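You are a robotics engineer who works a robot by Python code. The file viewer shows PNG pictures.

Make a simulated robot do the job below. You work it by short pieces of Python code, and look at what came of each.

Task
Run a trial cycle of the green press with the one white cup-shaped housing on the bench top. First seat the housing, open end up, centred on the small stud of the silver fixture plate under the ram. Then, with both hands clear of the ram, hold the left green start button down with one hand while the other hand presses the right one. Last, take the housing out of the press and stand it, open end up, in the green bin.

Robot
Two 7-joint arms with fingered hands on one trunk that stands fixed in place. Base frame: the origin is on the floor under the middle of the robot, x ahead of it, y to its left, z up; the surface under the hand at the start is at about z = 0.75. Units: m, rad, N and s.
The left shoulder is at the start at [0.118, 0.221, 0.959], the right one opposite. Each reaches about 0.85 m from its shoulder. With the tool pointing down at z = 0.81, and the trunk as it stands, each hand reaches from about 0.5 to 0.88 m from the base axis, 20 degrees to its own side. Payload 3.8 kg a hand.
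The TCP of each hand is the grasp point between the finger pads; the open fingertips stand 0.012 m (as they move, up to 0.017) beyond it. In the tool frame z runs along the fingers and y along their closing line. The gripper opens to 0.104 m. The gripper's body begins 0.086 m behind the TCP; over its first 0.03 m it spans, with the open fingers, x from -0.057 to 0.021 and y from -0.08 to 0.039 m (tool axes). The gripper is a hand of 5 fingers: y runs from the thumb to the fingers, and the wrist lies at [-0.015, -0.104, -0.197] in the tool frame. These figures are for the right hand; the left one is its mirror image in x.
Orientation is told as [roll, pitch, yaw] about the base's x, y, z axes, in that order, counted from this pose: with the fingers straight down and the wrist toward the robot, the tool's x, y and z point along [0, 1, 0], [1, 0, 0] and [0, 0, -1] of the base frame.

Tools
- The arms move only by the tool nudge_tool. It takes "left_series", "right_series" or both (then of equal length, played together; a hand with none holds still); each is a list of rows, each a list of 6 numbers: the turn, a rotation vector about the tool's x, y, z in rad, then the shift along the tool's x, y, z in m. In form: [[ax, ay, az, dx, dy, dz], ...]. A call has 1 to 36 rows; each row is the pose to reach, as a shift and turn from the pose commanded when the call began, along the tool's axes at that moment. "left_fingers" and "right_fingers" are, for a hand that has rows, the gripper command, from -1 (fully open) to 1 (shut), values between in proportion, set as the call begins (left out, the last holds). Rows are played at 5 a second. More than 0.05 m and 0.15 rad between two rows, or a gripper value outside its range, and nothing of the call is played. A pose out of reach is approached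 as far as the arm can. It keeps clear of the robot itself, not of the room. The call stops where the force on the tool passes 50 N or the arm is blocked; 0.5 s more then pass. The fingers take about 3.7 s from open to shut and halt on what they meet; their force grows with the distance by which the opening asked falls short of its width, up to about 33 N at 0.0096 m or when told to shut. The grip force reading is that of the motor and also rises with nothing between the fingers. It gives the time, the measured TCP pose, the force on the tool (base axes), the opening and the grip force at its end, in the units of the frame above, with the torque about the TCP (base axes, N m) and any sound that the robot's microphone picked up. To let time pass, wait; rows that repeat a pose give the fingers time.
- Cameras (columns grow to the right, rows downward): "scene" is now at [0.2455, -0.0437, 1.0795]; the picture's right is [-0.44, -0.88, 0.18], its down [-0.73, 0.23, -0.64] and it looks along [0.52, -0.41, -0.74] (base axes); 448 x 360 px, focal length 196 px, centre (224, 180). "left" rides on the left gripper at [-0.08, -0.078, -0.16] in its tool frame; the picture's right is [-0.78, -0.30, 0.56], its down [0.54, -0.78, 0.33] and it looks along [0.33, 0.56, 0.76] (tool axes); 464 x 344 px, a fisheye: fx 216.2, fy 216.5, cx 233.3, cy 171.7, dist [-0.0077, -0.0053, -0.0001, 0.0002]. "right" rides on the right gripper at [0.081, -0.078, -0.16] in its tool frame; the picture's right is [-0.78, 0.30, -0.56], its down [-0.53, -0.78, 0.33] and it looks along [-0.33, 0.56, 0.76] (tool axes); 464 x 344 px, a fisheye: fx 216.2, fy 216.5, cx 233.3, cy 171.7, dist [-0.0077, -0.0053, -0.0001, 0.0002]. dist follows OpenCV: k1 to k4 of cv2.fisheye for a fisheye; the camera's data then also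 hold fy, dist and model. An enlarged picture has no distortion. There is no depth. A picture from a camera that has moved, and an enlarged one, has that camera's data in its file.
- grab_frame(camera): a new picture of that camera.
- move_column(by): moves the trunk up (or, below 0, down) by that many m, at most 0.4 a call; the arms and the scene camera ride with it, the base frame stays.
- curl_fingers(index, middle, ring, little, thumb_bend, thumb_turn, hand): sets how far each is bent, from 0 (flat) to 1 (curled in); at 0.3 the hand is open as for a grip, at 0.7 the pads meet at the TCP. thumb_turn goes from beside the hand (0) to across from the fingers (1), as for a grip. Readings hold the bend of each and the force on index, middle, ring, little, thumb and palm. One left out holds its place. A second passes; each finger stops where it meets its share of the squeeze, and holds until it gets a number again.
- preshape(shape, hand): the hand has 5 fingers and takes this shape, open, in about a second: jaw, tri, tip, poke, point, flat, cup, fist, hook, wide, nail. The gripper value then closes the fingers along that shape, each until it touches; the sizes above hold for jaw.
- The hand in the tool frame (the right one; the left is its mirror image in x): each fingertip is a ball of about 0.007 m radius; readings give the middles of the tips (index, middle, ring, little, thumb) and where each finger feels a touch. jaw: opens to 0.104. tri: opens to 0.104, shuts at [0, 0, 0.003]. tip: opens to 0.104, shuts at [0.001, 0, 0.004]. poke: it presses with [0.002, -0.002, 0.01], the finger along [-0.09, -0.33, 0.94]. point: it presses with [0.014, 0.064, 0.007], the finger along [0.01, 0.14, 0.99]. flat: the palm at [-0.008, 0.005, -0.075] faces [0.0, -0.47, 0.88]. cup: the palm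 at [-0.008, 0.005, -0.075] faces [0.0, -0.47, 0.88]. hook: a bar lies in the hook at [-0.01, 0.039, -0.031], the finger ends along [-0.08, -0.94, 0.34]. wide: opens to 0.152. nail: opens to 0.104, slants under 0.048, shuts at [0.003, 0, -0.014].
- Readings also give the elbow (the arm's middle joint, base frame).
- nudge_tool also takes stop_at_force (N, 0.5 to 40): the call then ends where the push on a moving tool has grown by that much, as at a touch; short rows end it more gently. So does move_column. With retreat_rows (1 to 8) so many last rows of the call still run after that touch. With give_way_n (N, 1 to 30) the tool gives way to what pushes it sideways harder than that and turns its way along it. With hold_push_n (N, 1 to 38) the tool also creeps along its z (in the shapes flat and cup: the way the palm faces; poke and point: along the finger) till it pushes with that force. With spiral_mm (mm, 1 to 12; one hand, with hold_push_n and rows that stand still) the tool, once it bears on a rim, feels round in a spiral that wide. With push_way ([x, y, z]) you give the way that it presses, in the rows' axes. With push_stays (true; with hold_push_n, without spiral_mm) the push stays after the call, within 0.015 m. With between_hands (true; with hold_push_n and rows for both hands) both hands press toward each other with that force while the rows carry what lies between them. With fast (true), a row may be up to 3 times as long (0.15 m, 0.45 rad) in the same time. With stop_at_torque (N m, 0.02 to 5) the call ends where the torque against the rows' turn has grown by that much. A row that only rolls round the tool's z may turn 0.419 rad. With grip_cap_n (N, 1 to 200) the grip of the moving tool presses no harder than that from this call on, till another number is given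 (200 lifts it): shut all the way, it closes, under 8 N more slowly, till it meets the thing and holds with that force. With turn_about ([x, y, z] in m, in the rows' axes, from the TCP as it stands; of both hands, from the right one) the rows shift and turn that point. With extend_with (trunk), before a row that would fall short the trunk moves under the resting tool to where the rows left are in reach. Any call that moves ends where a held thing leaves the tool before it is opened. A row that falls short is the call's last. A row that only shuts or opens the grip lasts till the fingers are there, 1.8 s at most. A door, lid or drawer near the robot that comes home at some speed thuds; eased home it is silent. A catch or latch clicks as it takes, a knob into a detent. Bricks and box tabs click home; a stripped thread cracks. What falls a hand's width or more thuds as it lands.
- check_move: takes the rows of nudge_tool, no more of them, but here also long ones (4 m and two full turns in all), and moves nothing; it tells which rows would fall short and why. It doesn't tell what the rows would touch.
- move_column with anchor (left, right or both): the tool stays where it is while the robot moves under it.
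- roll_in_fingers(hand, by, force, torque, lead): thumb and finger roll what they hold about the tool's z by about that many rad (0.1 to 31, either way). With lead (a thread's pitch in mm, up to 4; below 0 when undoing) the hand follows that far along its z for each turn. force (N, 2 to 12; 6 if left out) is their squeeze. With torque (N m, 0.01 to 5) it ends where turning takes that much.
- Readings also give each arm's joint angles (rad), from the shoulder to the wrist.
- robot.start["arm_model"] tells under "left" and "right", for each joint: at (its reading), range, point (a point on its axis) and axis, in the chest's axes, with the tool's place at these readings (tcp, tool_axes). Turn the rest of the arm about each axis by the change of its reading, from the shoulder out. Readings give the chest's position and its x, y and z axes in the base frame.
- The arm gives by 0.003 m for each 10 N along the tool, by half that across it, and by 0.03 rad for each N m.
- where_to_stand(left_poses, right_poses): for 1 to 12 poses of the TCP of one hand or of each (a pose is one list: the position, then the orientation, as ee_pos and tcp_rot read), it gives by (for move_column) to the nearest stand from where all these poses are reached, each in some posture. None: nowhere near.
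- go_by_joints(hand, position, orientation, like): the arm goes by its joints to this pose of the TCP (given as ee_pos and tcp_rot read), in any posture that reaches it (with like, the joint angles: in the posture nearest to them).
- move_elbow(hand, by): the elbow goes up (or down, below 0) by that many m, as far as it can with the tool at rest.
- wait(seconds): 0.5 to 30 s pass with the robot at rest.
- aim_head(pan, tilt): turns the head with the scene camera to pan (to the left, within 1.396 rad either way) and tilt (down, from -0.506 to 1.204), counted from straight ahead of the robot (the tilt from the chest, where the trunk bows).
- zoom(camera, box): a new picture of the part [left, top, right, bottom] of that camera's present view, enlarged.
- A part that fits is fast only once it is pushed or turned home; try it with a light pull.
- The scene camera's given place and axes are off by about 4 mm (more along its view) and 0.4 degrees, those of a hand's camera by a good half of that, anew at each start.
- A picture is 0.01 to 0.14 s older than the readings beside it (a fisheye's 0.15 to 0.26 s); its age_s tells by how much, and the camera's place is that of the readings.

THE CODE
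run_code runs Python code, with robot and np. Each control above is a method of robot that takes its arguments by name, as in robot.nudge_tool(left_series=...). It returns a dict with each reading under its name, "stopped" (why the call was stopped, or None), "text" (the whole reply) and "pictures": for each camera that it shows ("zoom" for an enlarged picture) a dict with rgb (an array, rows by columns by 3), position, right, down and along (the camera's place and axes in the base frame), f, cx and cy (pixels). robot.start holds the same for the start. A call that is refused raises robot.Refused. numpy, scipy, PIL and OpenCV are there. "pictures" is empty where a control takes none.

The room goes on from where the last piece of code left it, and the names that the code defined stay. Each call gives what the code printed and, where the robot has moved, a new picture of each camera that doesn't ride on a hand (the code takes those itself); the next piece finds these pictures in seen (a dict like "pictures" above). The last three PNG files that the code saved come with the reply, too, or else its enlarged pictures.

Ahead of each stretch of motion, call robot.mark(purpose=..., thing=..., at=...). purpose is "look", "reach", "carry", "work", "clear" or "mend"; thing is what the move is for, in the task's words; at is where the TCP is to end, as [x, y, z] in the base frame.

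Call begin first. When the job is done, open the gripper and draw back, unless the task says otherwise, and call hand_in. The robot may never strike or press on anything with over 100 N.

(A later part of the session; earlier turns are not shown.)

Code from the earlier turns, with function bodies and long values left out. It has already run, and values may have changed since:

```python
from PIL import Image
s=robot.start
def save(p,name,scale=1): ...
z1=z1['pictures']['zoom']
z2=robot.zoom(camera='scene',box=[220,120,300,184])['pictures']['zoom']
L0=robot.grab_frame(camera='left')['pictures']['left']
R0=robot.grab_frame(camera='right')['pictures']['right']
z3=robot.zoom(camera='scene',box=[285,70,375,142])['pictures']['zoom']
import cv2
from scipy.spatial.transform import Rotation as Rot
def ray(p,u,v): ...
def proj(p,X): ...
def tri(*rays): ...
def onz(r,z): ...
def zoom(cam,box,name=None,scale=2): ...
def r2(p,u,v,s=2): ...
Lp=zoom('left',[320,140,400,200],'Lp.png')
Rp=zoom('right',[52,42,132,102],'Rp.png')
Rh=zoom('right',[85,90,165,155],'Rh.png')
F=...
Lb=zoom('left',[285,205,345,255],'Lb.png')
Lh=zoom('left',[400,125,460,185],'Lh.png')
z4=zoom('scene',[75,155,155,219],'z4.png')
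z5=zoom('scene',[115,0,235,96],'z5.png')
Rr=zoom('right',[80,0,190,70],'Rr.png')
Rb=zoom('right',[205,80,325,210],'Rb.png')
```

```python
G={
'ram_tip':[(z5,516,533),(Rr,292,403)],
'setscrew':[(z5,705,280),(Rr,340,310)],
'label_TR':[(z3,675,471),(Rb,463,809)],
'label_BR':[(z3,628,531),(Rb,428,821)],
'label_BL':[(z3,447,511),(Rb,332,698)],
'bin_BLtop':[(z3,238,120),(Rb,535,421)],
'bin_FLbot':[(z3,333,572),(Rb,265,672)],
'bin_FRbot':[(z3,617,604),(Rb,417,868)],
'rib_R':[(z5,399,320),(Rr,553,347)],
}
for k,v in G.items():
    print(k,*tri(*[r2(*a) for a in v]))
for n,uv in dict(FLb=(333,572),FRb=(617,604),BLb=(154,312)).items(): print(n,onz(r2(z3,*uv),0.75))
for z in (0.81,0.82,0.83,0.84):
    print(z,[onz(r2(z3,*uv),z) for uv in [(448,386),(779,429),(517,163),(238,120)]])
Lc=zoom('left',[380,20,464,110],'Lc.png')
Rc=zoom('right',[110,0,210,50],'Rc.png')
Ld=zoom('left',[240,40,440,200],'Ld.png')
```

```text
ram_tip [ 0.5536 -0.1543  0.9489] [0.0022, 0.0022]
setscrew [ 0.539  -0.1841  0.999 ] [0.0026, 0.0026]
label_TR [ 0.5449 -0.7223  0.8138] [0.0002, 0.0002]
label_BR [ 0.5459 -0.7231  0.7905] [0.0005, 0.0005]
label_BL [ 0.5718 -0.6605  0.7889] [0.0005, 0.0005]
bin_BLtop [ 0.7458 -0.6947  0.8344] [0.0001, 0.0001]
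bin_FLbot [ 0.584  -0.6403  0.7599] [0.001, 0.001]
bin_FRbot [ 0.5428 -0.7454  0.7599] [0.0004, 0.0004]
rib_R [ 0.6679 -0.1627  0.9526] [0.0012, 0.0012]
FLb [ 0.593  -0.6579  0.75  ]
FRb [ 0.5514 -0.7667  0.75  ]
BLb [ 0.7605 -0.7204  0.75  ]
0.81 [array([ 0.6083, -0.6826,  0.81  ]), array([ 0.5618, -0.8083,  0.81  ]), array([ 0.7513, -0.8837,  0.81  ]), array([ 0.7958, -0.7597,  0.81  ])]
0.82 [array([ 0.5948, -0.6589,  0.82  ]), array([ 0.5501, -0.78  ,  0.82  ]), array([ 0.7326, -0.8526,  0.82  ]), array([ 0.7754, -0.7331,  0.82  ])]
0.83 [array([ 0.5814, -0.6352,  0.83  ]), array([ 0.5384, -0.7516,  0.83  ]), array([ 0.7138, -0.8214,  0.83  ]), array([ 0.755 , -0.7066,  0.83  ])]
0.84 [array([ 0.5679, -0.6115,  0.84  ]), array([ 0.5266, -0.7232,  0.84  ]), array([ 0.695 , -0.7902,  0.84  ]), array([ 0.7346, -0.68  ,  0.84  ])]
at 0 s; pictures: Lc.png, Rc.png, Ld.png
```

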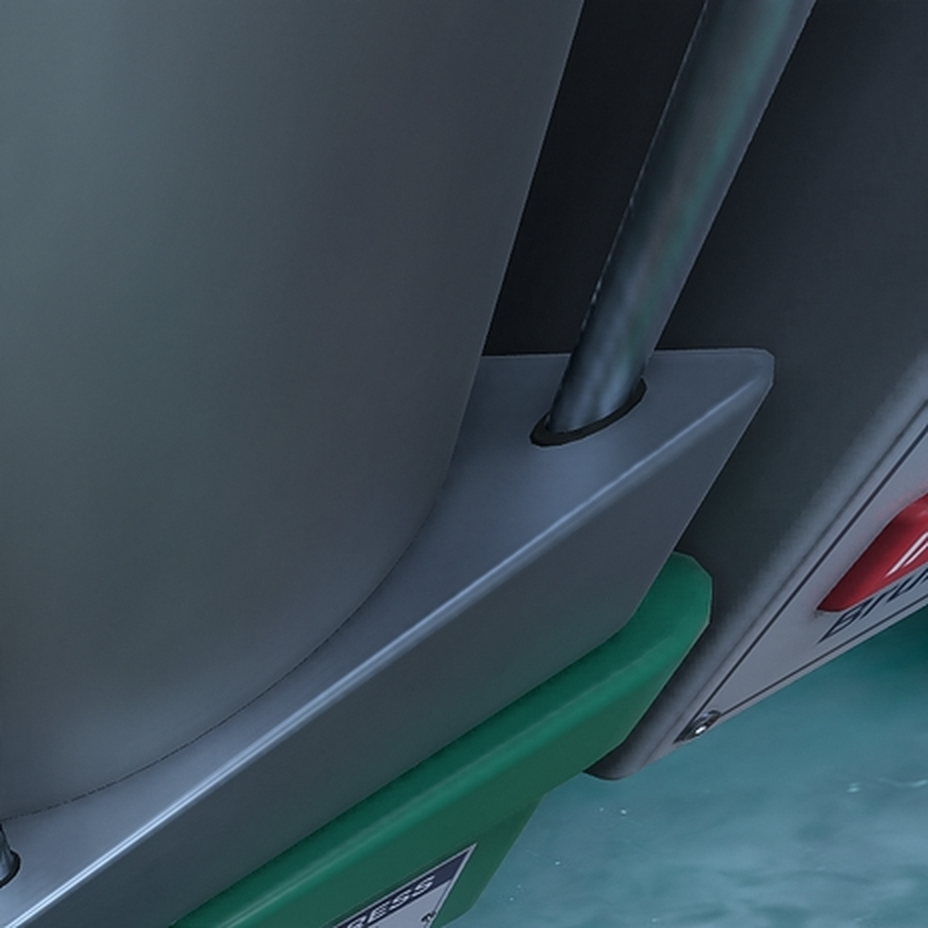

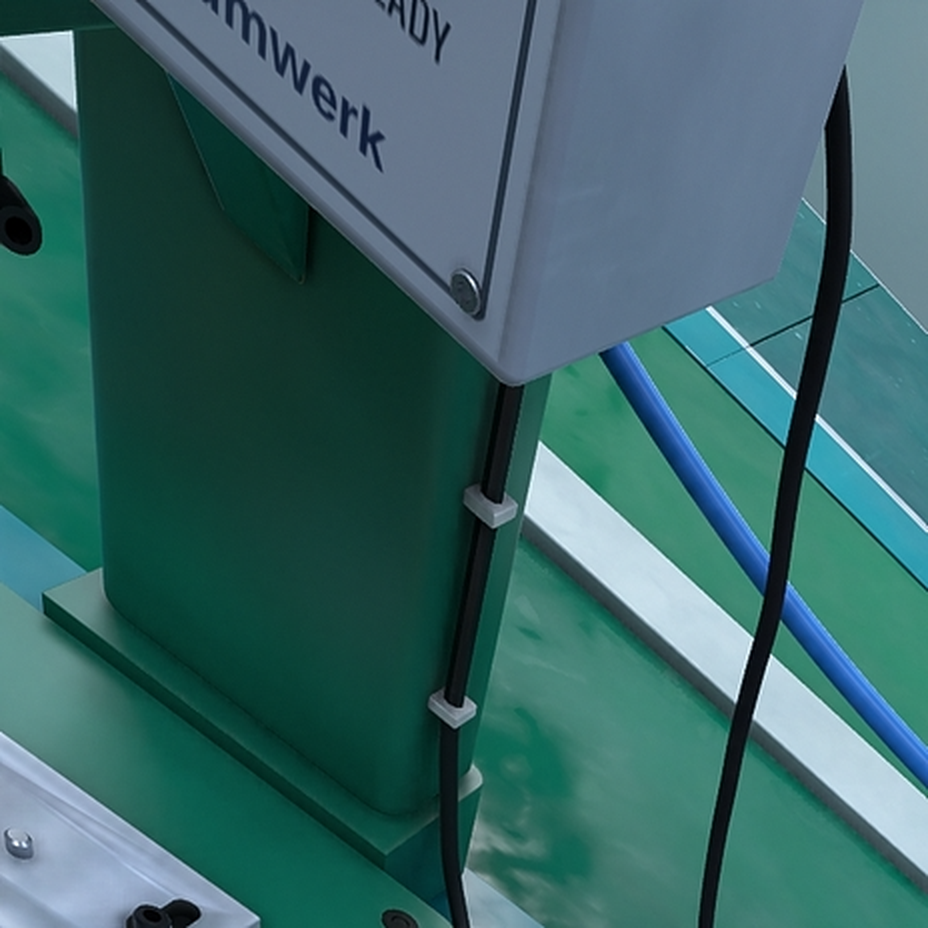

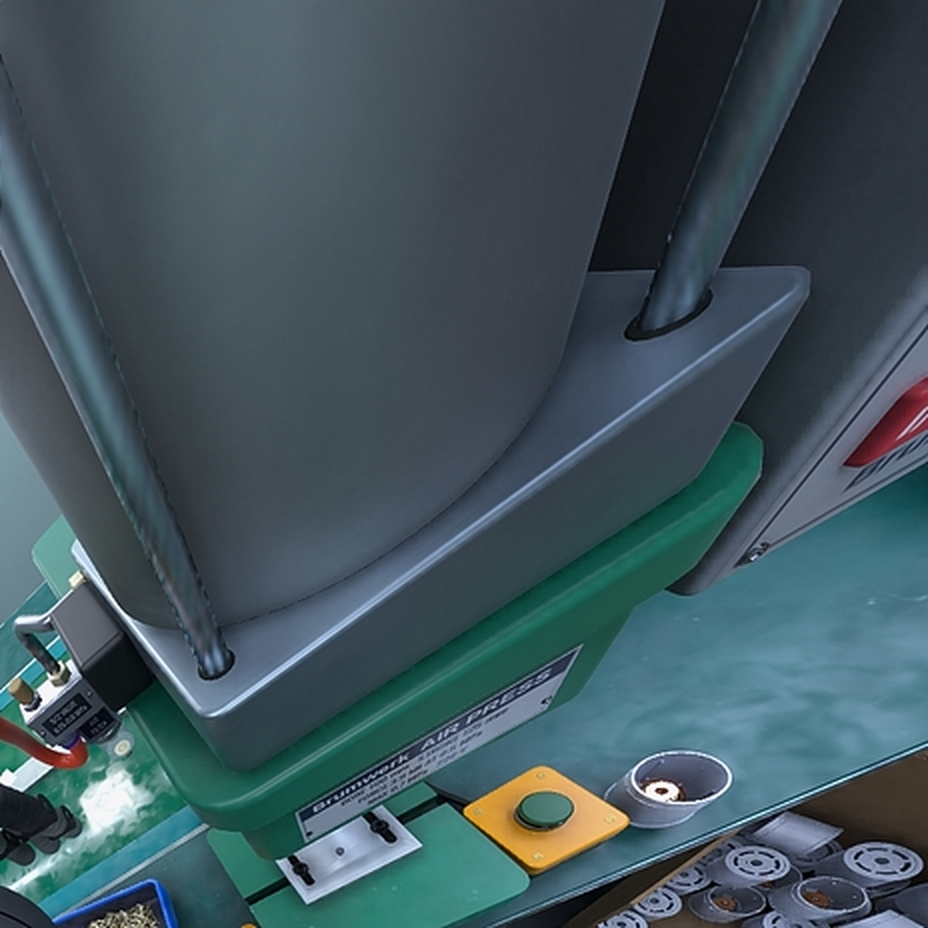

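```python
X,e=tri(r2(Lc,703,725),r2(Rr,344,43));print('screw',X,e)
def onx(r,x):
    o,d=r;return o+d*(x-o[0])/d[0]
def ony(r,y):
    o,d=r;return o+d*(y-o[1])/d[1]
print('box BR',onx(r2(Rr,705,425),X[0]),'BL',onx(r2(Rr,312,60),X[0]))
c=onx(r2(Rr,705,425),X[0]);print('box back',onz(r2(Rr,905,342),c[2]))
X2,e=tri(r2(Lh,207,240),r2(Rr,147,36));print('label BR',X2,e)
print('head bottom corner',onx(r2(Rr,265,165),X2[0]), onx(r2(Ld,575,700),X2[0]), onx(r2(Ld,275,858),X2[0]))
for x in (0.48,0.49,0.5):
    print(x,[onx(r2(Ld,*uv),x) for uv in [(208,715),(808,275),(240,770),(705,480),(200,825),(762,450)]])
# housing rim
for p,pts in [(z2,[(509,335),(705,385),(575,293),(640,430)]),(Rh,[(569,610),(751,632),(645,546),(675,694)]),(Lh,[(430,420),(697,420),(565,352),(560,491)])]:
    P=np.array([onz(r2(p,*uv),0.795) for uv in pts])[:,:2]
    A=np.c_[2*P,np.ones(4)];b=(P**2).sum(1);q=np.linalg.lstsq(A,b,rcond=None)[0]
    print(q[:2],2*np.sqrt(q[2]+q[0]**2+q[1]**2))
for z in (0.745,0.75,0.755):
  for p,pts in [(z2,[(457,520),(500,559),(570,576),(625,558)]),(Rh,[(542,690),(570,738),(645,767),(705,745)])]:
    P=np.array([onz(r2(p,*uv),z) for uv in pts])[:,:2]
    A=np.c_[2*P,np.ones(4)];b=(P**2).sum(1);q=np.linalg.lstsq(A,b,rcond=None)[0]
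    print(z,q[:2],2*np.sqrt(q[2]+q[0]**2+q[1]**2))
# base top
print(tri(r2(z1,820,329),r2(Lp,822,290),r2(Rh,404,210)), tri(r2(Lp,5,720),r2(Rp,250,348),r2(z4,630,38)))
S0=s['pictures']['scene']
for uv in [(355,485),(596,425),(310,320),(510,297)]: print('base',onz(r2(S0,*uv,2.5),0.79))
for uv in [(190,580),(600,465),(900,378),(1100,315)]: print('edge',onz(r2(S0,*uv,2.5),0.75))
print('post', tri(r2(Rb,122,286),r2(S0,659,271,2.5)), tri(r2(Rb,312,132),r2(S0,738,153,2.5)),tri(r2(Rb,477,277),r2(S0,792,155,2.5)))
```

```text
screw [ 0.4848 -0.2339  1.0839] [0.0007, 0.0007]
box BR [ 0.4848 -0.3083  1.0764] BL [ 0.4848 -0.2267  1.0762]
box back [ 0.5896 -0.3076  1.0764]
label BR [ 0.4853 -0.1946  1.0568] [0.001, 0.001]
head bottom corner [ 0.4853 -0.2142  1.0515] [ 0.4853 -0.2039  1.0537] [ 0.4853 -0.0936  1.062 ]
0.48 [array([ 0.48  , -0.0958,  1.1688]), array([ 0.48  , -0.1879,  1.1689]), array([ 0.48  , -0.0964,  1.1437]), array([ 0.48  , -0.1921,  1.1387]), array([ 0.48  , -0.0796,  1.1304]), array([ 0.48  , -0.2013,  1.1367])]
0.49 [array([ 0.49  , -0.0971,  1.1573]), array([ 0.49  , -0.2044,  1.1574]), array([ 0.49  , -0.0979,  1.1281]), array([ 0.49  , -0.2092,  1.1224]), array([ 0.49  , -0.0783,  1.1126]), array([ 0.49  , -0.2199,  1.1199])]
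0.5 [array([ 0.5   , -0.0985,  1.1458]), array([ 0.5   , -0.2208,  1.146 ]), array([ 0.5   , -0.0994,  1.1125]), array([ 0.5   , -0.2263,  1.106 ]), array([ 0.5   , -0.077 ,  1.0949]), array([ 0.5   , -0.2385,  1.1032])]
[ 0.4882 -0.3599] 0.04349782893406975
[ 0.4863 -0.3595] 0.04274371470742755
[ 0.4902 -0.3569] 0.042465151288797014
0.745 [ 0.4924 -0.3666] 0.04674667707082151
0.745 [ 0.4905 -0.3586] 0.04629683079986071
0.75 [ 0.4887 -0.3617] 0.046047922555544026
0.75 [ 0.4879 -0.3592] 0.04580504377201484
0.755 [ 0.485  -0.3569] 0.045349168040292515
0.755 [ 0.4853 -0.3599] 0.045313256744173046
(array([ 0.5523, -0.25  ,  0.7912]), [0.0015, 0.0016, 0.0018]) (array([ 0.5527, -0.0523,  0.7904]), [0.0014, 0.0029, 0.0017])
base [ 0.4652 -0.053   0.79  ]
base [ 0.4659 -0.247   0.79  ]
base [ 0.6558 -0.0543  0.79  ]
base [ 0.6576 -0.2476  0.79  ]
edge [0.4531 0.0547 0.75  ]
edge [ 0.4513 -0.2541  0.75  ]
edge [ 0.4529 -0.7112  0.75  ]
edge [ 0.4654 -1.3488  0.75  ]
post (array([ 0.7246, -0.5037,  0.7581]), [0.0005, 0.0005]) (array([ 0.6726, -0.5065,  0.9256]), [0.0025, 0.0025]) (array([ 0.6696, -0.5876,  0.9269]), [0.0018, 0.0018])
at 0 s; pictures: none, as the robot has not moved
```

```python
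from scipy.spatial.transform import Slerp, RotationSpline
from scipy.interpolate import PchipInterpolator, CubicSpline
RZ=np.array([[0,1,0],[1,0,0],[0,0,-1]],float).T
def Rm(rpy,deg=False): return Rot.from_euler('xyz',rpy,degrees=deg).as_matrix()@RZ
def rpy_of(R): return Rot.from_matrix(R@RZ.T).as_euler('xyz')
last=dict(s)
def pose(h,r=None):
    r=r or last
    return np.array(r[h+'_ee_pos'],float),Rm(r[h+'_tcp_rot'])
cmd={h:pose(h) for h in ('left','right')}
def rows_from(base,poses):
    p0,R0_=base
    return [[float(x) for x in np.r_[Rot.from_matrix(R0_.T@R).as_rotvec(),R0_.T@(np.array(p)-p0)]] for p,R in poses]
def chk(h,poses):
    r=robot.check_move(**{h+'_series':rows_from(cmd[h],poses)});print(r['text'])
D=lambda *a:Rm(a,True)
for o in [(25,-8,-15),(25,0,-15),(25,0,0),(15,-10,0)]:
    print(o)
    R=D(*o);g=np.array([0.488,-0.3595,0.78])
    chk('right',[(g-0.07*R[:,2],R),(g,R),(g+[0,0,0.075],R),([0.555,-0.154,0.85],R),([0.555,-0.154,0.83],R)])
print('bin');chk('right',[([0.5,-0.5,0.92],D(10,-10,-22)),([0.64,-0.705,0.9],D(10,-10,-22)),([0.64,-0.705,0.78],D(10,-10,-22))])
print('left');chk('left',[([0.49,0.0,0.9],D(0,-15,0)),([0.502,-0.0147,0.82],D(0,-20,0))])
```

```text
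(25, -8, -15)
every row is in reach
right fingertips at the last pose, as now bent (base frame): [[0.611, -0.163, 0.838], [0.61, -0.178, 0.83], [0.606, -0.194, 0.826], [0.597, -0.214, 0.837], [0.498, -0.138, 0.82]]
(25, 0, -15)
every row is in reach
right fingertips at the last pose, as now bent (base frame): [[0.612, -0.163, 0.83], [0.609, -0.177, 0.822], [0.605, -0.194, 0.818], [0.597, -0.214, 0.829], [0.497, -0.138, 0.828]]
(25, 0, 0)
every row is in reach
right fingertips at the last pose, as now bent (base frame): [[0.612, -0.147, 0.83], [0.613, -0.162, 0.822], [0.613, -0.18, 0.818], [0.611, -0.201, 0.829], [0.495, -0.153, 0.828]]
(15, -10, 0)
every row is in reach
right fingertips at the last pose, as now bent (base frame): [[0.612, -0.148, 0.839], [0.613, -0.164, 0.834], [0.614, -0.181, 0.833], [0.609, -0.201, 0.847], [0.496, -0.154, 0.818]]
bin
every row is in reach
right fingertips at the last pose, as now bent (base frame): [[0.695, -0.721, 0.788], [0.69, -0.737, 0.785], [0.683, -0.753, 0.786], [0.672, -0.768, 0.801], [0.585, -0.683, 0.768]]
left
every row is in reach
left fingertips at the last pose, as now bent (base frame): [[0.557, -0.021, 0.838], [0.558, -0.004, 0.837], [0.558, 0.013, 0.841], [0.548, 0.029, 0.858], [0.446, -0.015, 0.799]]
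at 0 s; pictures: scene
```

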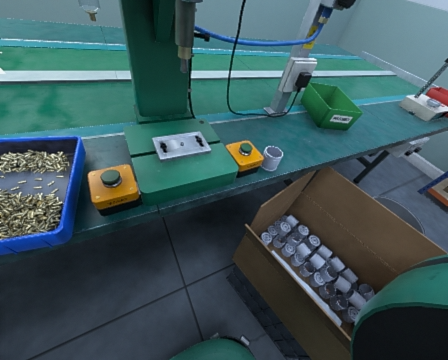

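```python
def path(start,ways,vmax=0.035,wmax=0.11,nmin=3):
    pts=[start]+[(np.array(p,float),R) for p,R in ways]
    P=np.array([p for p,_ in pts]);Rs=Rot.from_matrix([R for _,R in pts])
    rv=(Rs[0].inv()*Rs).as_rotvec()
    seg=np.maximum(np.linalg.norm(np.diff(P,axis=0),axis=1)/vmax,(Rs[:-1].inv()*Rs[1:]).magnitude()/wmax)
    t=np.r_[0,np.cumsum(np.maximum(seg,1e-3))]
    n=max(nmin,int(np.ceil(t[-1]*1.4)))
    u=np.arange(1,n+1)/n;e=0.25*u+0.75*(3*u**2-2*u**3)
    fp=PchipInterpolator(t,P);fr=PchipInterpolator(t,rv)
    return [(fp(x*t[-1]),(Rs[0]*Rot.from_rotvec(fr(x*t[-1]))).as_matrix()) for x in e]
def show(r,hs=('right',)):
    print('t',r['time'],'stopped',r['stopped'])
    for h in hs:
        for k in ('ee_pos','tcp_rot','contact_force','torque','finger_gap','gripper_force','bend','finger forces','fingertips','joint angles','elbow'):
            print(' ',h,k,np.array(r[h+'_'+k]).tolist())
    for k in r:
        if k not in s: print(' ',k,r[k])
def play(right=None,left=None,**kw):
    global last
    a={}
    if right is not None:a['right_series']=rows_from(cmd['right'],right)
    if left is not None:a['left_series']=rows_from(cmd['left'],left)
    r=robot.nudge_tool(**a,**kw);last=r
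    special=r['stopped'] or any(k in kw for k in('hold_push_n','give_way_n'))
    for h,ps in(('right',right),('left',left)):
        if ps is not None: cmd[h]=pose(h,r) if special else (np.array(ps[-1][0],float),ps[-1][1])
    show(r,[h for h,ps in(('right',right),('left',left)) if ps is not None])
    return r
Rg=D(25,-8,-15);g=np.array([0.488,-0.3595,0.78])
pre=g-0.06*Rg[:,2]
robot.mark(purpose='reach',thing='white housing',at=g.tolist())
r=robot.preshape(shape='tri',hand='right');last=r;show(r)
r=play(right=path(cmd['right'],[(pre,Rg)]),right_fingers=-0.4)
print(r['pictures'].keys(), r['chest position'])
R1=robot.grab_frame(camera='right')['pictures']['right'];save(R1,'R1.png',2)
L1=robot.grab_frame(camera='left')['pictures']['left'];save(L1,'L1.png',2)
S1=robot.grab_frame(camera='scene')['pictures']['scene'];save(S1,'S1.png',2.5)
r1=r
```

```text
t 0.9 stopped None
  right ee_pos [0.3229, -0.5015, 1.0569]
  right tcp_rot [0.0, 0.0, -0.002]
  right contact_force [0.5, -0.5, -0.4]
  right torque [-0.01, -0.01, 0.0]
  right finger_gap 0.1024
  right gripper_force 0.1
  right bend [0.31, 0.3, 0.92, 0.92, 0.3, 0.97]
  right finger forces [0.0, 0.1, 0.1, 0.0, 0.1, 0.1]
  right fingertips [[0.008, 0.0578, 0.004], [-0.0086, 0.0593, 0.0047], [-0.0247, -0.0084, -0.0513], [-0.0361, -0.0092, -0.0565], [-0.0002, -0.0594, 0.0016]]
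  right joint angles [-0.808, 1.339, 2.313, 1.815, 1.759, -2.011, 0.079]
  right elbow [0.0666, -0.5099, 0.9626]
t 3.9 stopped None
  right ee_pos [0.4729, -0.3815, 0.8334]
  right tcp_rot [0.439, -0.142, -0.263]
  right contact_force [-0.2, -0.1, -0.2]
  right torque [-0.01, -0.03, 0.0]
  right finger_gap 0.0727
  right gripper_force 0.0
  right bend [0.42, 0.42, 0.95, 0.96, 0.43, 0.99]
  right finger forces [0.0, 0.0, 0.1, 0.0, 0.0, 0.1]
  right fingertips [[0.0094, 0.044, 0.0032], [-0.0093, 0.0431, 0.0036], [-0.0254, -0.0066, -0.0551], [-0.0373, -0.0087, -0.0623], [-0.0002, -0.0449, 0.0031]]
  right joint angles [-0.794, 1.051, 1.41, 2.318, 1.503, -0.941, 0.634]
  right elbow [0.011, -0.4911, 0.9102]
  right joints allow a turn about the tool's z of [2.269, -3.491]
dict_keys([]) [0.0818, 0.0001, 0.9724]
at 4 s; pictures: scene, R1.png, L1.png, S1.png
```

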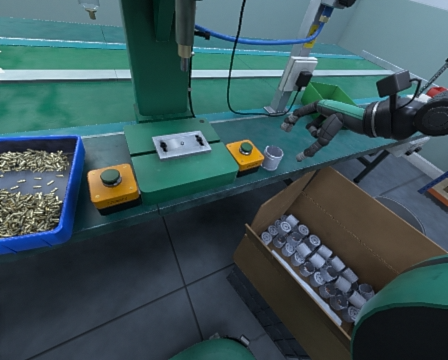

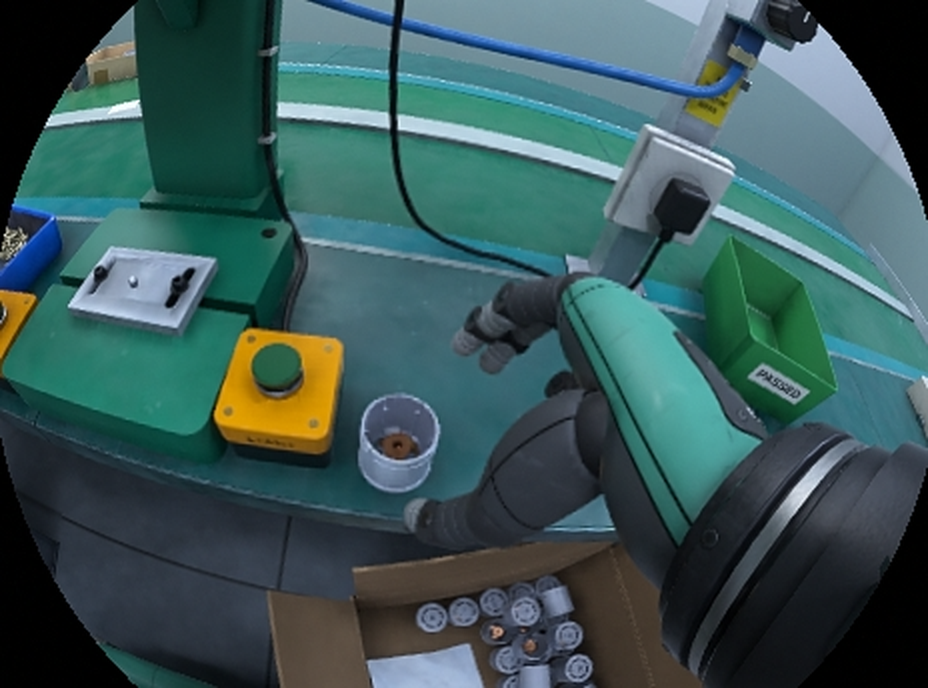

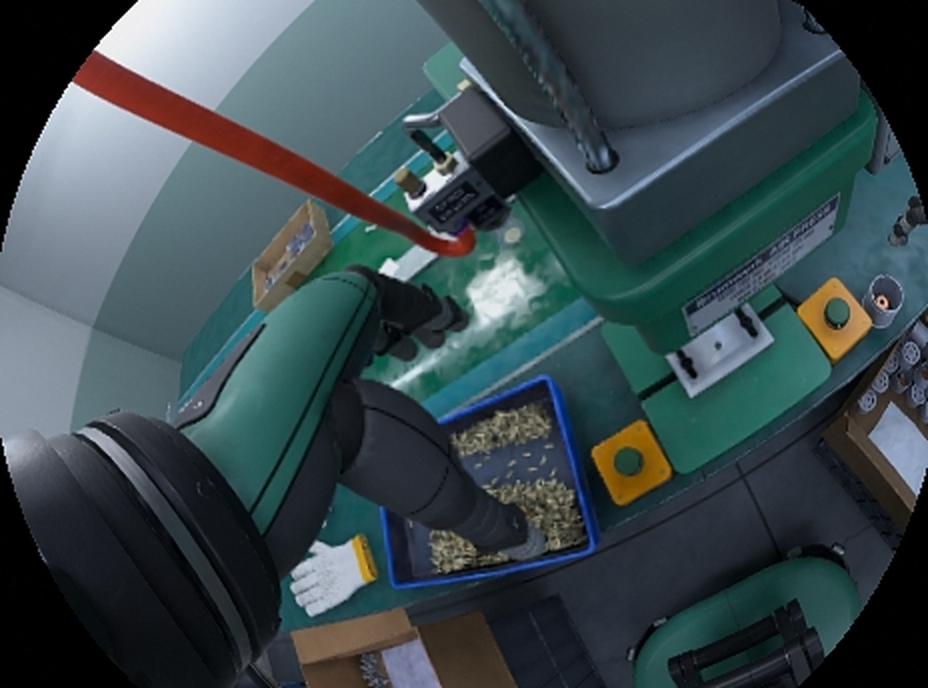

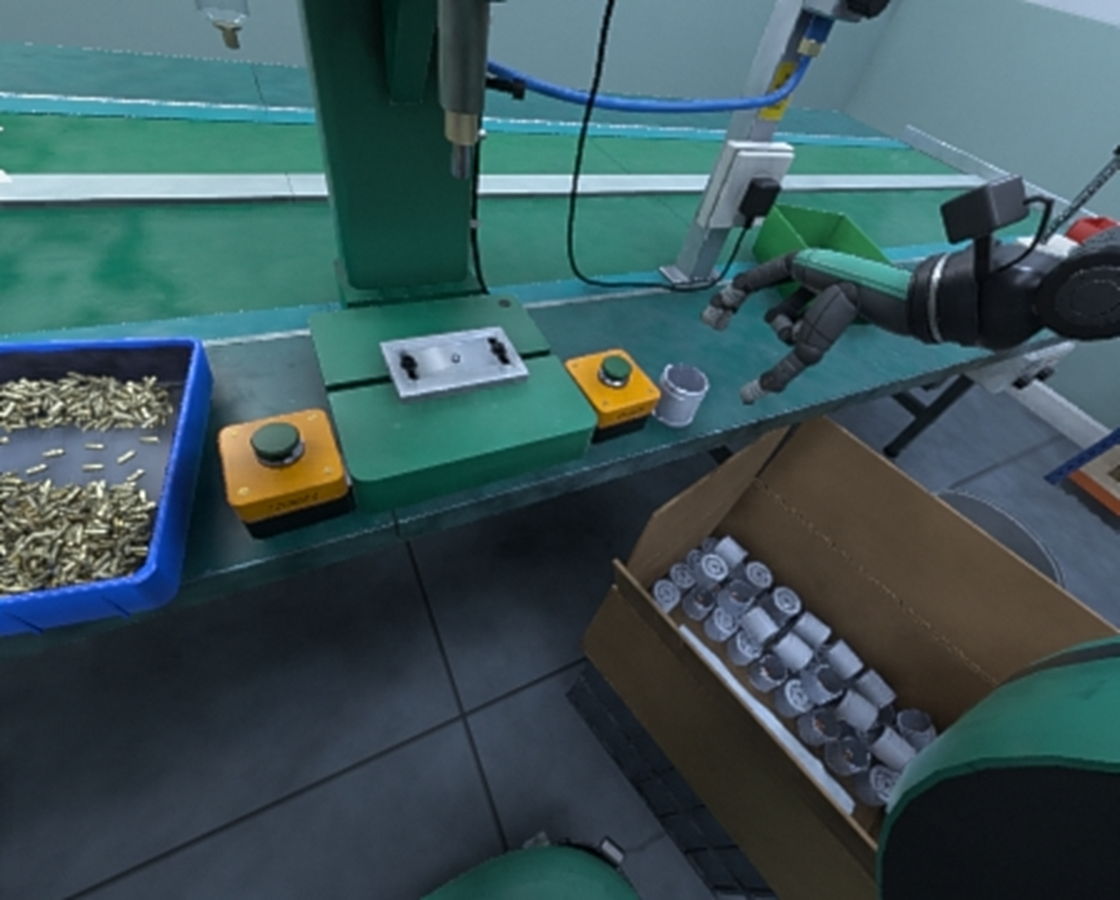

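```python
R1h=zoom('right',[165,185,235,255],'R1h.png')
R1p=zoom('right',[30,105,115,185],'R1p.png')
R1b=zoom('right',[335,110,435,220],'R1b.png')
```

```text
at 4 s; pictures: R1h.png, R1p.png, R1b.png
```

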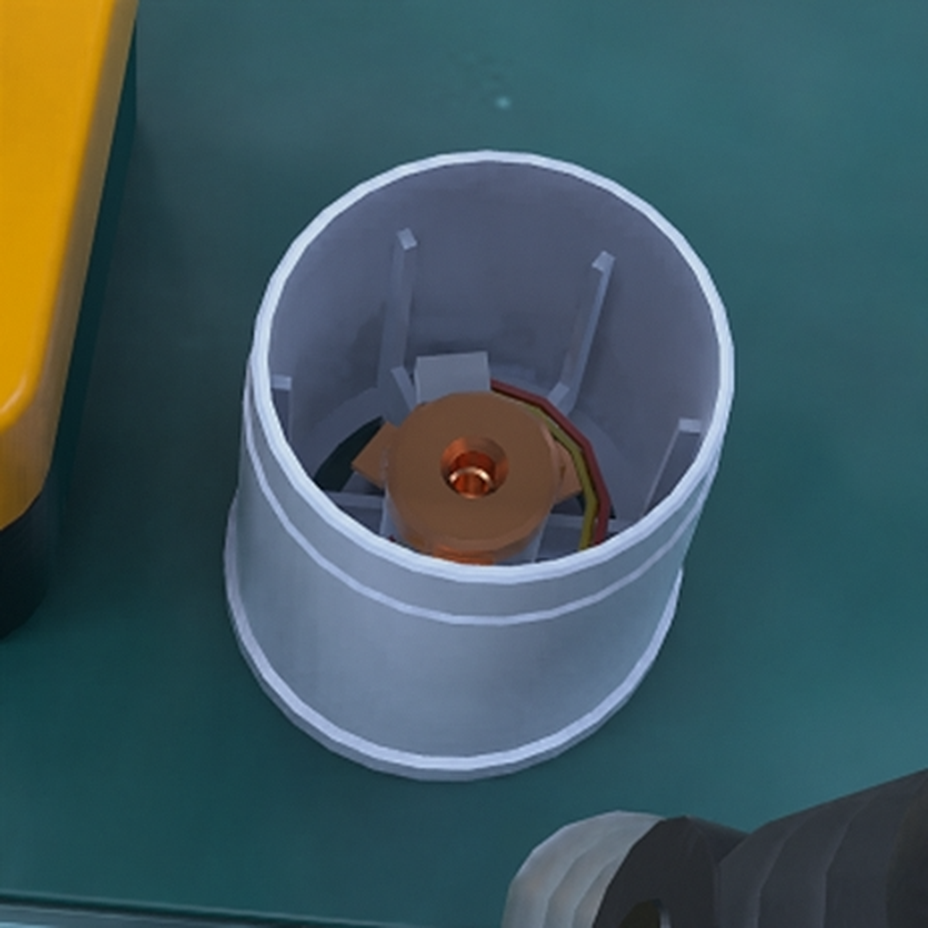

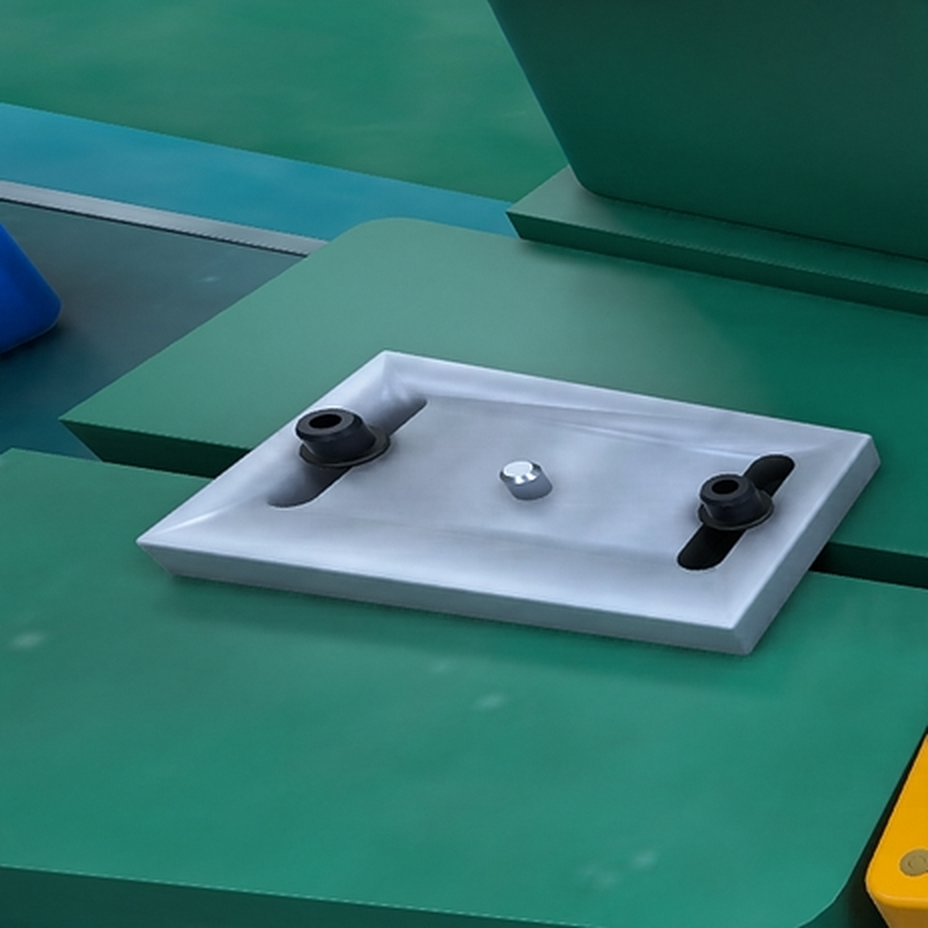

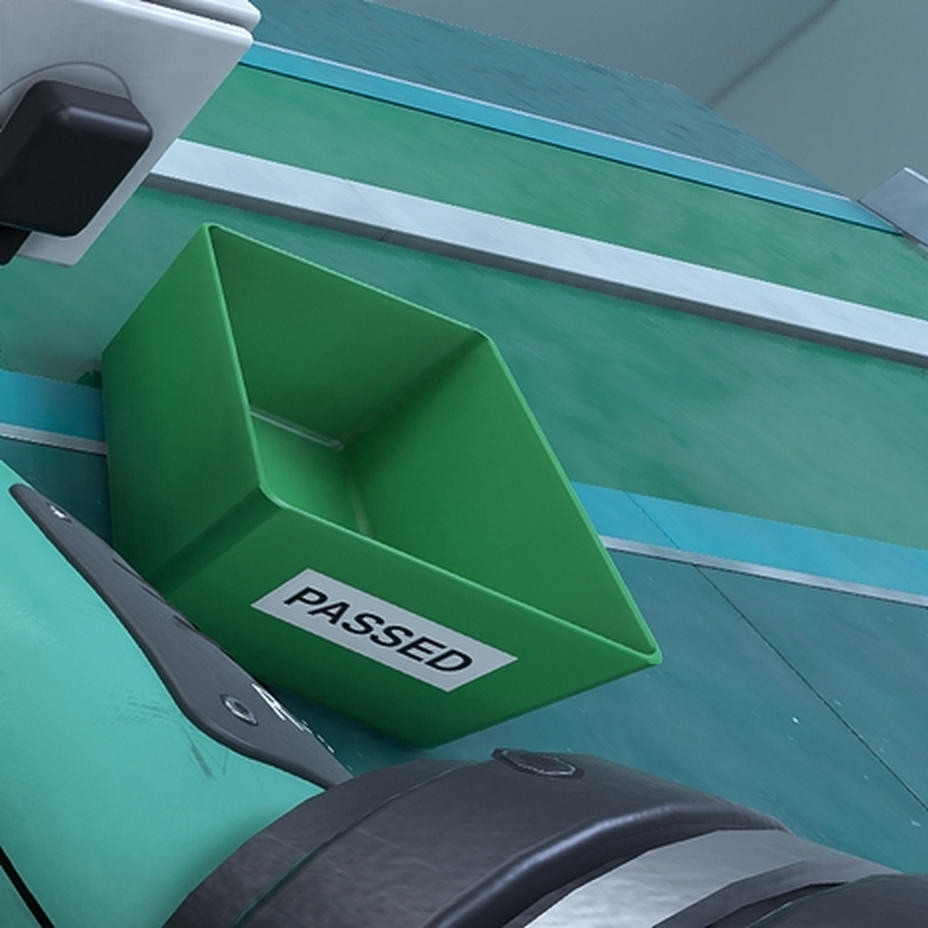

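```python
R1k=zoom('right',[100,155,180,235],'R1k.png')
S1h=zoom('scene',[272,80,382,168],'S1h.png')
S1c=zoom('scene',[348,60,448,140],'S1c.png')
```

```text
at 4 s; pictures: R1k.png, S1h.png, S1c.png
```

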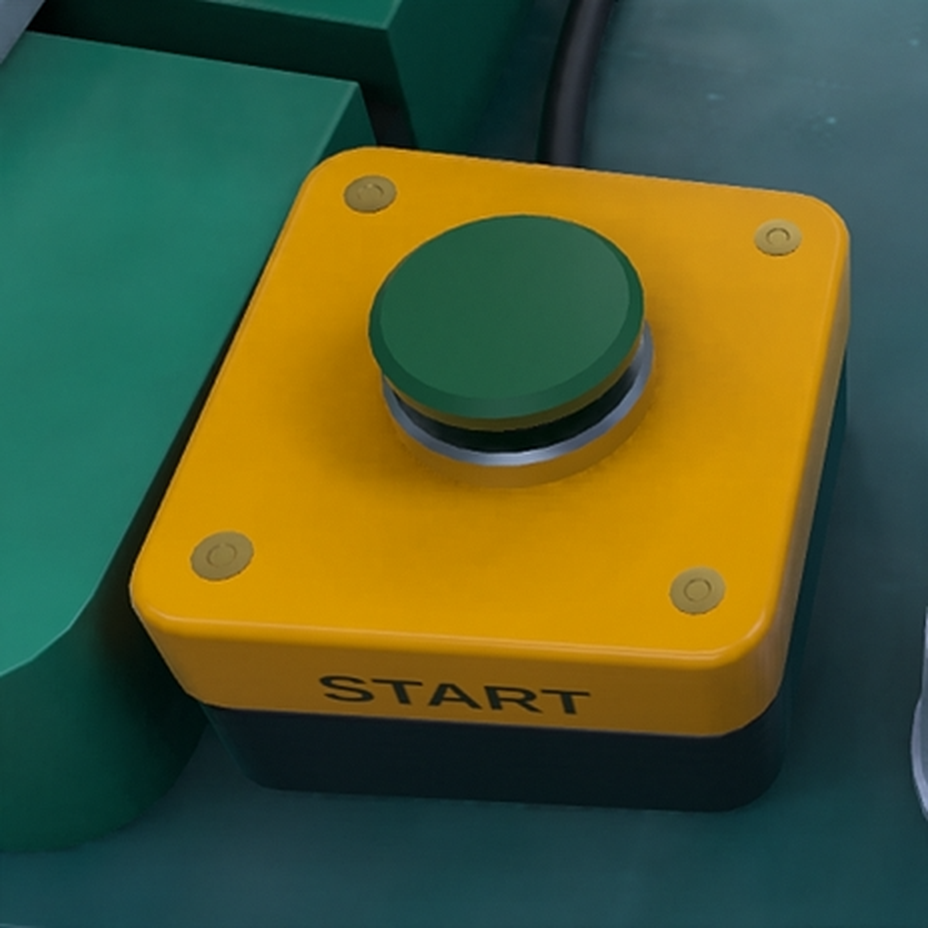

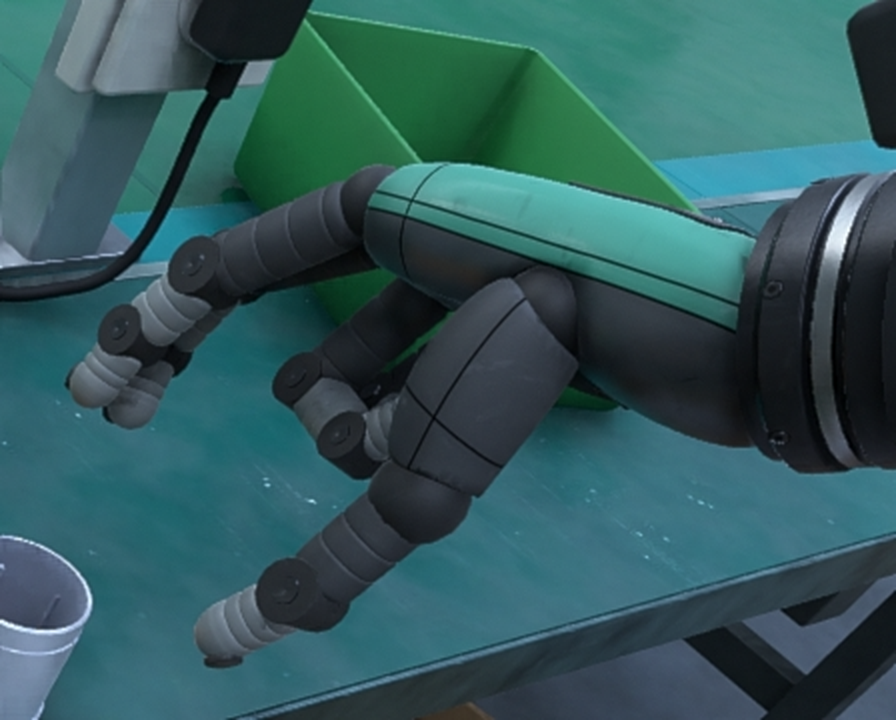

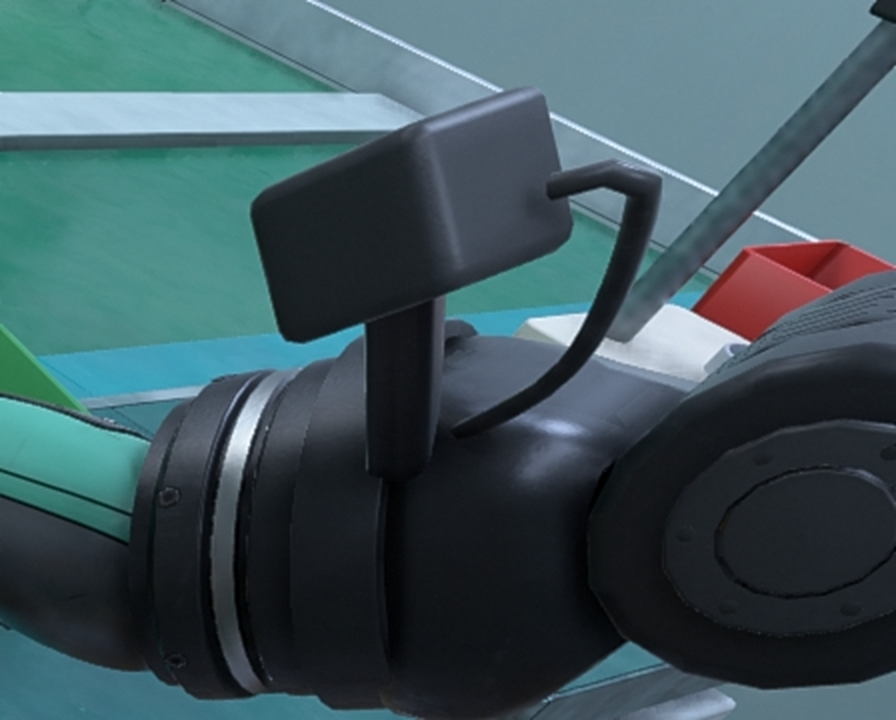

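```python
from scipy.optimize import least_squares
def tag(cam,view,*ps):
    for p in ps: p['cam']=cam;p['view']=view
tag('scene','s0',z1,z2,z3,z4,z5,S0);tag('left','l0',Lp,Lb,Lh,Lc,Ld,L0);tag('right','r0',Rp,Rh,Rr,Rb,Rc,R0);tag('right','r1',R1h,R1p,R1b,R1k,R1);tag('scene','s1',S1h,S1c,S1)
def add(k,*o): F.setdefault(k,[]).extend(o)
add('stud_top',(R1p,518,469));add('plate_FL',(R1p,136,542));add('plate_FR',(R1p,735,629));add('plate_BR',(R1p,871,434));add('plate_BL',(R1p,385,350))
add('boltL',(R1p,325,420));add('boltR',(R1p,724,487));add('btnR',(R1k,506,304))
add('scrR_FL',(R1k,222,555));add('scrR_FR',(R1k,697,590));add('scrR_BL',(R1k,370,193));add('scrR_BR',(R1k,778,237))
add('housing_in',(R1h,475,467));add('housing_top',(R1h,493,357))
add('slotR',(z1,820,329),(Lp,822,290),(Rh,404,210),(R1k,358,82));add('slotL',(Lp,5,720),(Rp,250,348),(z4,630,38),(Lb,470,58),(R1p,12,447))
add('label_TR',(z3,675,471),(Rb,463,809),(R1b,518,658));add('label_BR',(z3,628,531),(Rb,428,821),(R1b,448,691));add('label_BL',(z3,447,511),(Rb,332,698),(R1b,251,606));add('label_TL',(z3,492,448),(R1b,309,569))
cal={};vcal={}
def corr(p,cal_=None,vcal_=None):
    c=(cal_ or cal).get(p.get('cam'),np.zeros(6))+(vcal_ or vcal).get(p.get('view'),np.zeros(6))
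    A=np.array([p['right'],p['down'],p['along']],float).T
    A2=A@Rot.from_rotvec(c[3:]).as_matrix()
    q=dict(p);q.update(position=np.array(p['position'])+A@c[:3],right=A2[:,0],down=A2[:,1],along=A2[:,2]);return q
def BA(verbose=True):
    global cal,vcal,PT
    names=list(F);cams=['scene','left','right'];views=sorted({o[0]['view'] for v in F.values() for o in v})
    X0=np.array([tri(*[r2(*a) for a in F[k]])[0] for k in names])
    sig={'scene':np.r_[0.003,0.003,0.005,[0.005]*3],'left':np.r_[0.0017,0.0017,0.003,[0.003]*3],'right':np.r_[0.0017,0.0017,0.003,[0.003]*3]}
    vs=np.r_[[0.0003]*3,[0.001]*3]
    def un(x):
        c={k:x[6*i:6*i+6] for i,k in enumerate(cams)};v={k:x[18+6*i:24+6*i] for i,k in enumerate(views)}
        return c,v,x[18+6*len(views):].reshape(-1,3)
    def f(x):
        c,v,X=un(x);res=[];cache={}
        for k,P in zip(names,X):
            for p,u,w in F[k]:
                if id(p) not in cache: cache[id(p)]=corr(p,c,v)
                sg=2.0 if k in('housing_top','btnR','btnL') else 0.7
                res+=list((proj(cache[id(p)],P)[0]-[(u+.5)/2-.5,(w+.5)/2-.5])/sg)
        n=len(res)
        for k in cams:res+=list(c[k]/sig[k])
        for k in views:res+=list(v[k]/vs)
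        Pd=dict(zip(names,X))
        for grp in (['plate_FL','plate_FR','plate_BR','plate_BL'],[k for k in names if k.startswith('scr')],['slotR','slotL']):
            zz=np.array([Pd[k][2] for k in grp]);res+=list((zz-zz.mean())/0.0002)
        return np.array(res)
    sol=least_squares(f,np.r_[np.zeros(18+6*len(views)),X0.ravel()],x_scale=0.001)
    cal,vcal,X=un(sol.x);PT=dict(zip(names,X))
    cov=np.sqrt(np.diag(np.linalg.inv(sol.jac.T@sol.jac)))[18+6*len(views):].reshape(-1,3)
    print('rms',np.sqrt((sol.fun**2).mean()),'max',abs(sol.fun).max())
    for k in cams:print(k,cal[k])
    if verbose:
        for k,sd in zip(names,cov):print(k,PT[k],sd)
BA()
def rc(p,u,v,s=2): return r2(corr(p),u,v,s)
BIN=[tri(rc(z3,*a),rc(R1b,*b)) for a,b in [((448,386),(268,498)),((779,429),(661,660)),((517,163),(484,332)),((238,120),(208,224))]]
for b in BIN: print(b)
print('FRbot',tri(rc(z3,617,604),rc(Rb,417,868),rc(R1b,428,749)),'BLbot',tri(rc(z3,154,312),rc(R1b,102,357)))
```

```text
rms 0.4442778508849579 max 1.9703098605666851
scene [ 0.002   0.0016  0.0036  0.0004 -0.0068 -0.001 ]
left [-0.0007  0.0001 -0.002   0.0006 -0.0004  0.0012]
right [ 0.002  -0.0006 -0.0005 -0.003   0.0003  0.0006]
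stud_top [ 0.5567 -0.1544  0.8048] [0.0017 0.0012 0.0022]
plate_FL [ 0.5271 -0.1017  0.7983] [0.0017 0.0012 0.0022]
plate_FR [ 0.5273 -0.2095  0.7981] [0.0017 0.0011 0.0022]
plate_BR [ 0.5938 -0.2094  0.7983] [0.0018 0.0012 0.0022]
plate_BL [ 0.5939 -0.1016  0.7983] [0.0018 0.0013 0.0022]
boltL [ 0.5605 -0.1162  0.8063] [0.0018 0.0012 0.0022]
boltR [ 0.5601 -0.1947  0.8065] [0.0017 0.0011 0.0022]
btnR [ 0.5082 -0.2864  0.8077] [0.0017 0.0012 0.0022]
scrR_FL [ 0.481  -0.2627  0.792 ] [0.0016 0.0011 0.0022]
scrR_FR [ 0.4835 -0.3128  0.792 ] [0.0016 0.0012 0.0022]
scrR_BL [ 0.5331 -0.2601  0.7921] [0.0017 0.0011 0.0022]
housing_top [ 0.4892 -0.3597  0.7916] [0.0017 0.0013 0.0023]
btnL [ 0.5021 -0.0144  0.8078] [0.0018 0.0014 0.0025]
scrL_FL [0.4752 0.01   0.7921] [0.0017 0.0015 0.0022]
scrL_FR [ 0.4769 -0.0402  0.7921] [0.0017 0.0013 0.0022]
scrL_BL [0.5274 0.0118 0.792 ] [0.0018 0.0015 0.0022]
scrL_BR [ 0.5291 -0.0384  0.792 ] [0.0017 0.0013 0.0022]
scrR_BR [ 0.5356 -0.3102  0.7921] [0.0017 0.0012 0.0022]
housing_in [ 0.4901 -0.3601  0.768 ] [0.0016 0.0013 0.0023]
slotR [ 0.5539 -0.2507  0.7886] [0.0017 0.0011 0.0022]
slotL [ 0.5542 -0.0522  0.7886] [0.0018 0.0013 0.0022]
label_TR [ 0.5532 -0.7328  0.8036] [0.0019 0.0022 0.0023]
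label_BR [ 0.5543 -0.7335  0.7798] [0.0019 0.0022 0.0023]
label_BL [ 0.5796 -0.6686  0.7793] [0.0019 0.002  0.0023]
label_TL [ 0.5783 -0.6686  0.8032] [0.0028 0.0039 0.0029]
(array([ 0.5874, -0.64  ,  0.8223]), [0.0002, 0.0002])
(array([ 0.5474, -0.7637,  0.8197]), [0.0001, 0.0001])
(array([ 0.7231, -0.8286,  0.8214]), [0.0001, 0.0001])
(array([ 0.7569, -0.7033,  0.8252]), [0.0001, 0.0001])
FRbot (array([ 0.5507, -0.7561,  0.7488]), [0.0004, 0.0003, 0.0004]) BLbot (array([ 0.7559, -0.7081,  0.7497]), [0.0002, 0.0002])
at 4 s; pictures: none, as the robot has not moved
```

```python
from PIL import ImageDraw
p1,Rr1=pose('right',r1)
tool=lambda X,p=p1,R=Rr1:R.T@(X-p)
def on_toolx(r,x,p=p1,R=Rr1):
    o,d=r;o=R.T@(o-p);d=R.T@d;return o+d*(x-o[0])/d[0]
for n,uv,x in [('idx tip',(95,383),0.0094),('DIP',(120,327),0.017),('PIP',(195,263),0.019),('MCP',(375,195),0.012),('th tip',(222,635),0),('th IP',(288,590),0.010),('th MCP',(420,495),0.003),('th CMC',(540,305),0.008),('palm edge f',(402,215),0.021),('palm edge b',(738,303),0.018),('back1',(450,163),0.0),('back2',(600,187),-0.005),('back3',(750,235),-0.005),('ring PIP',(297,380),-0.018),('ring DIP',(340,435),-0.018)]:
    print(n,on_toolx(rc(S1h,*uv),x))
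camA=np.array([[-0.78,0.30,-0.56],[-0.53,-0.78,0.33],[-0.33,0.56,0.76]]).T;camP=np.array([0.081,-0.078,-0.16])
import itertools
cb=np.array([camP+camA@np.array(c) for c in itertools.product((-0.012,0.012),(-0.016,0.016),(-0.026,0.0))])
im=Image.open('S1c.png');d=ImageDraw.Draw(im)
uv=proj(corr(S1c),p1+cb@Rr1.T)*2
for i in range(8):
    for j in range(i):
        if bin(i^j).count('1')==1:d.line([tuple(uv[i]),tuple(uv[j])],fill='red')
W=np.array([-0.015,-0.104,-0.197]);ax=np.array([0,0.602,0.799]);e1=np.array([1,0,0]);e2=np.cross(ax,e1)
for t,rad in[(0.09,0.033),(0.05,0.036),(0,0.04)]:
    c=np.array([W+t*ax+rad*(np.cos(a)*e1+np.sin(a)*e2) for a in np.linspace(0,6.283,40)])
    d.line([tuple(x) for x in proj(corr(S1c),p1+c@Rr1.T)*2],fill='yellow')
im.save('o.png')
```

```text
idx tip [0.0094 0.0416 0.0039]
DIP [ 0.017   0.0447 -0.012 ]
PIP [ 0.019   0.0428 -0.0376]
MCP [ 0.012   0.0273 -0.0797]
th tip [ 0.     -0.0458  0.004 ]
th IP [ 0.01   -0.0518 -0.0195]
th MCP [ 0.003  -0.046  -0.0537]
th CMC [ 0.008  -0.0253 -0.0951]
palm edge f [ 0.021   0.0095 -0.0839]
palm edge b [ 0.018  -0.0597 -0.1242]
back1 [ 0.      0.0302 -0.0947]
back2 [-0.005   0.0007 -0.1155]
back3 [-0.005  -0.0332 -0.1315]
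ring PIP [-0.018   0.0194 -0.0357]
ring DIP [-0.018  -0.0037 -0.0387]
at 4 s; pictures: o.png
```

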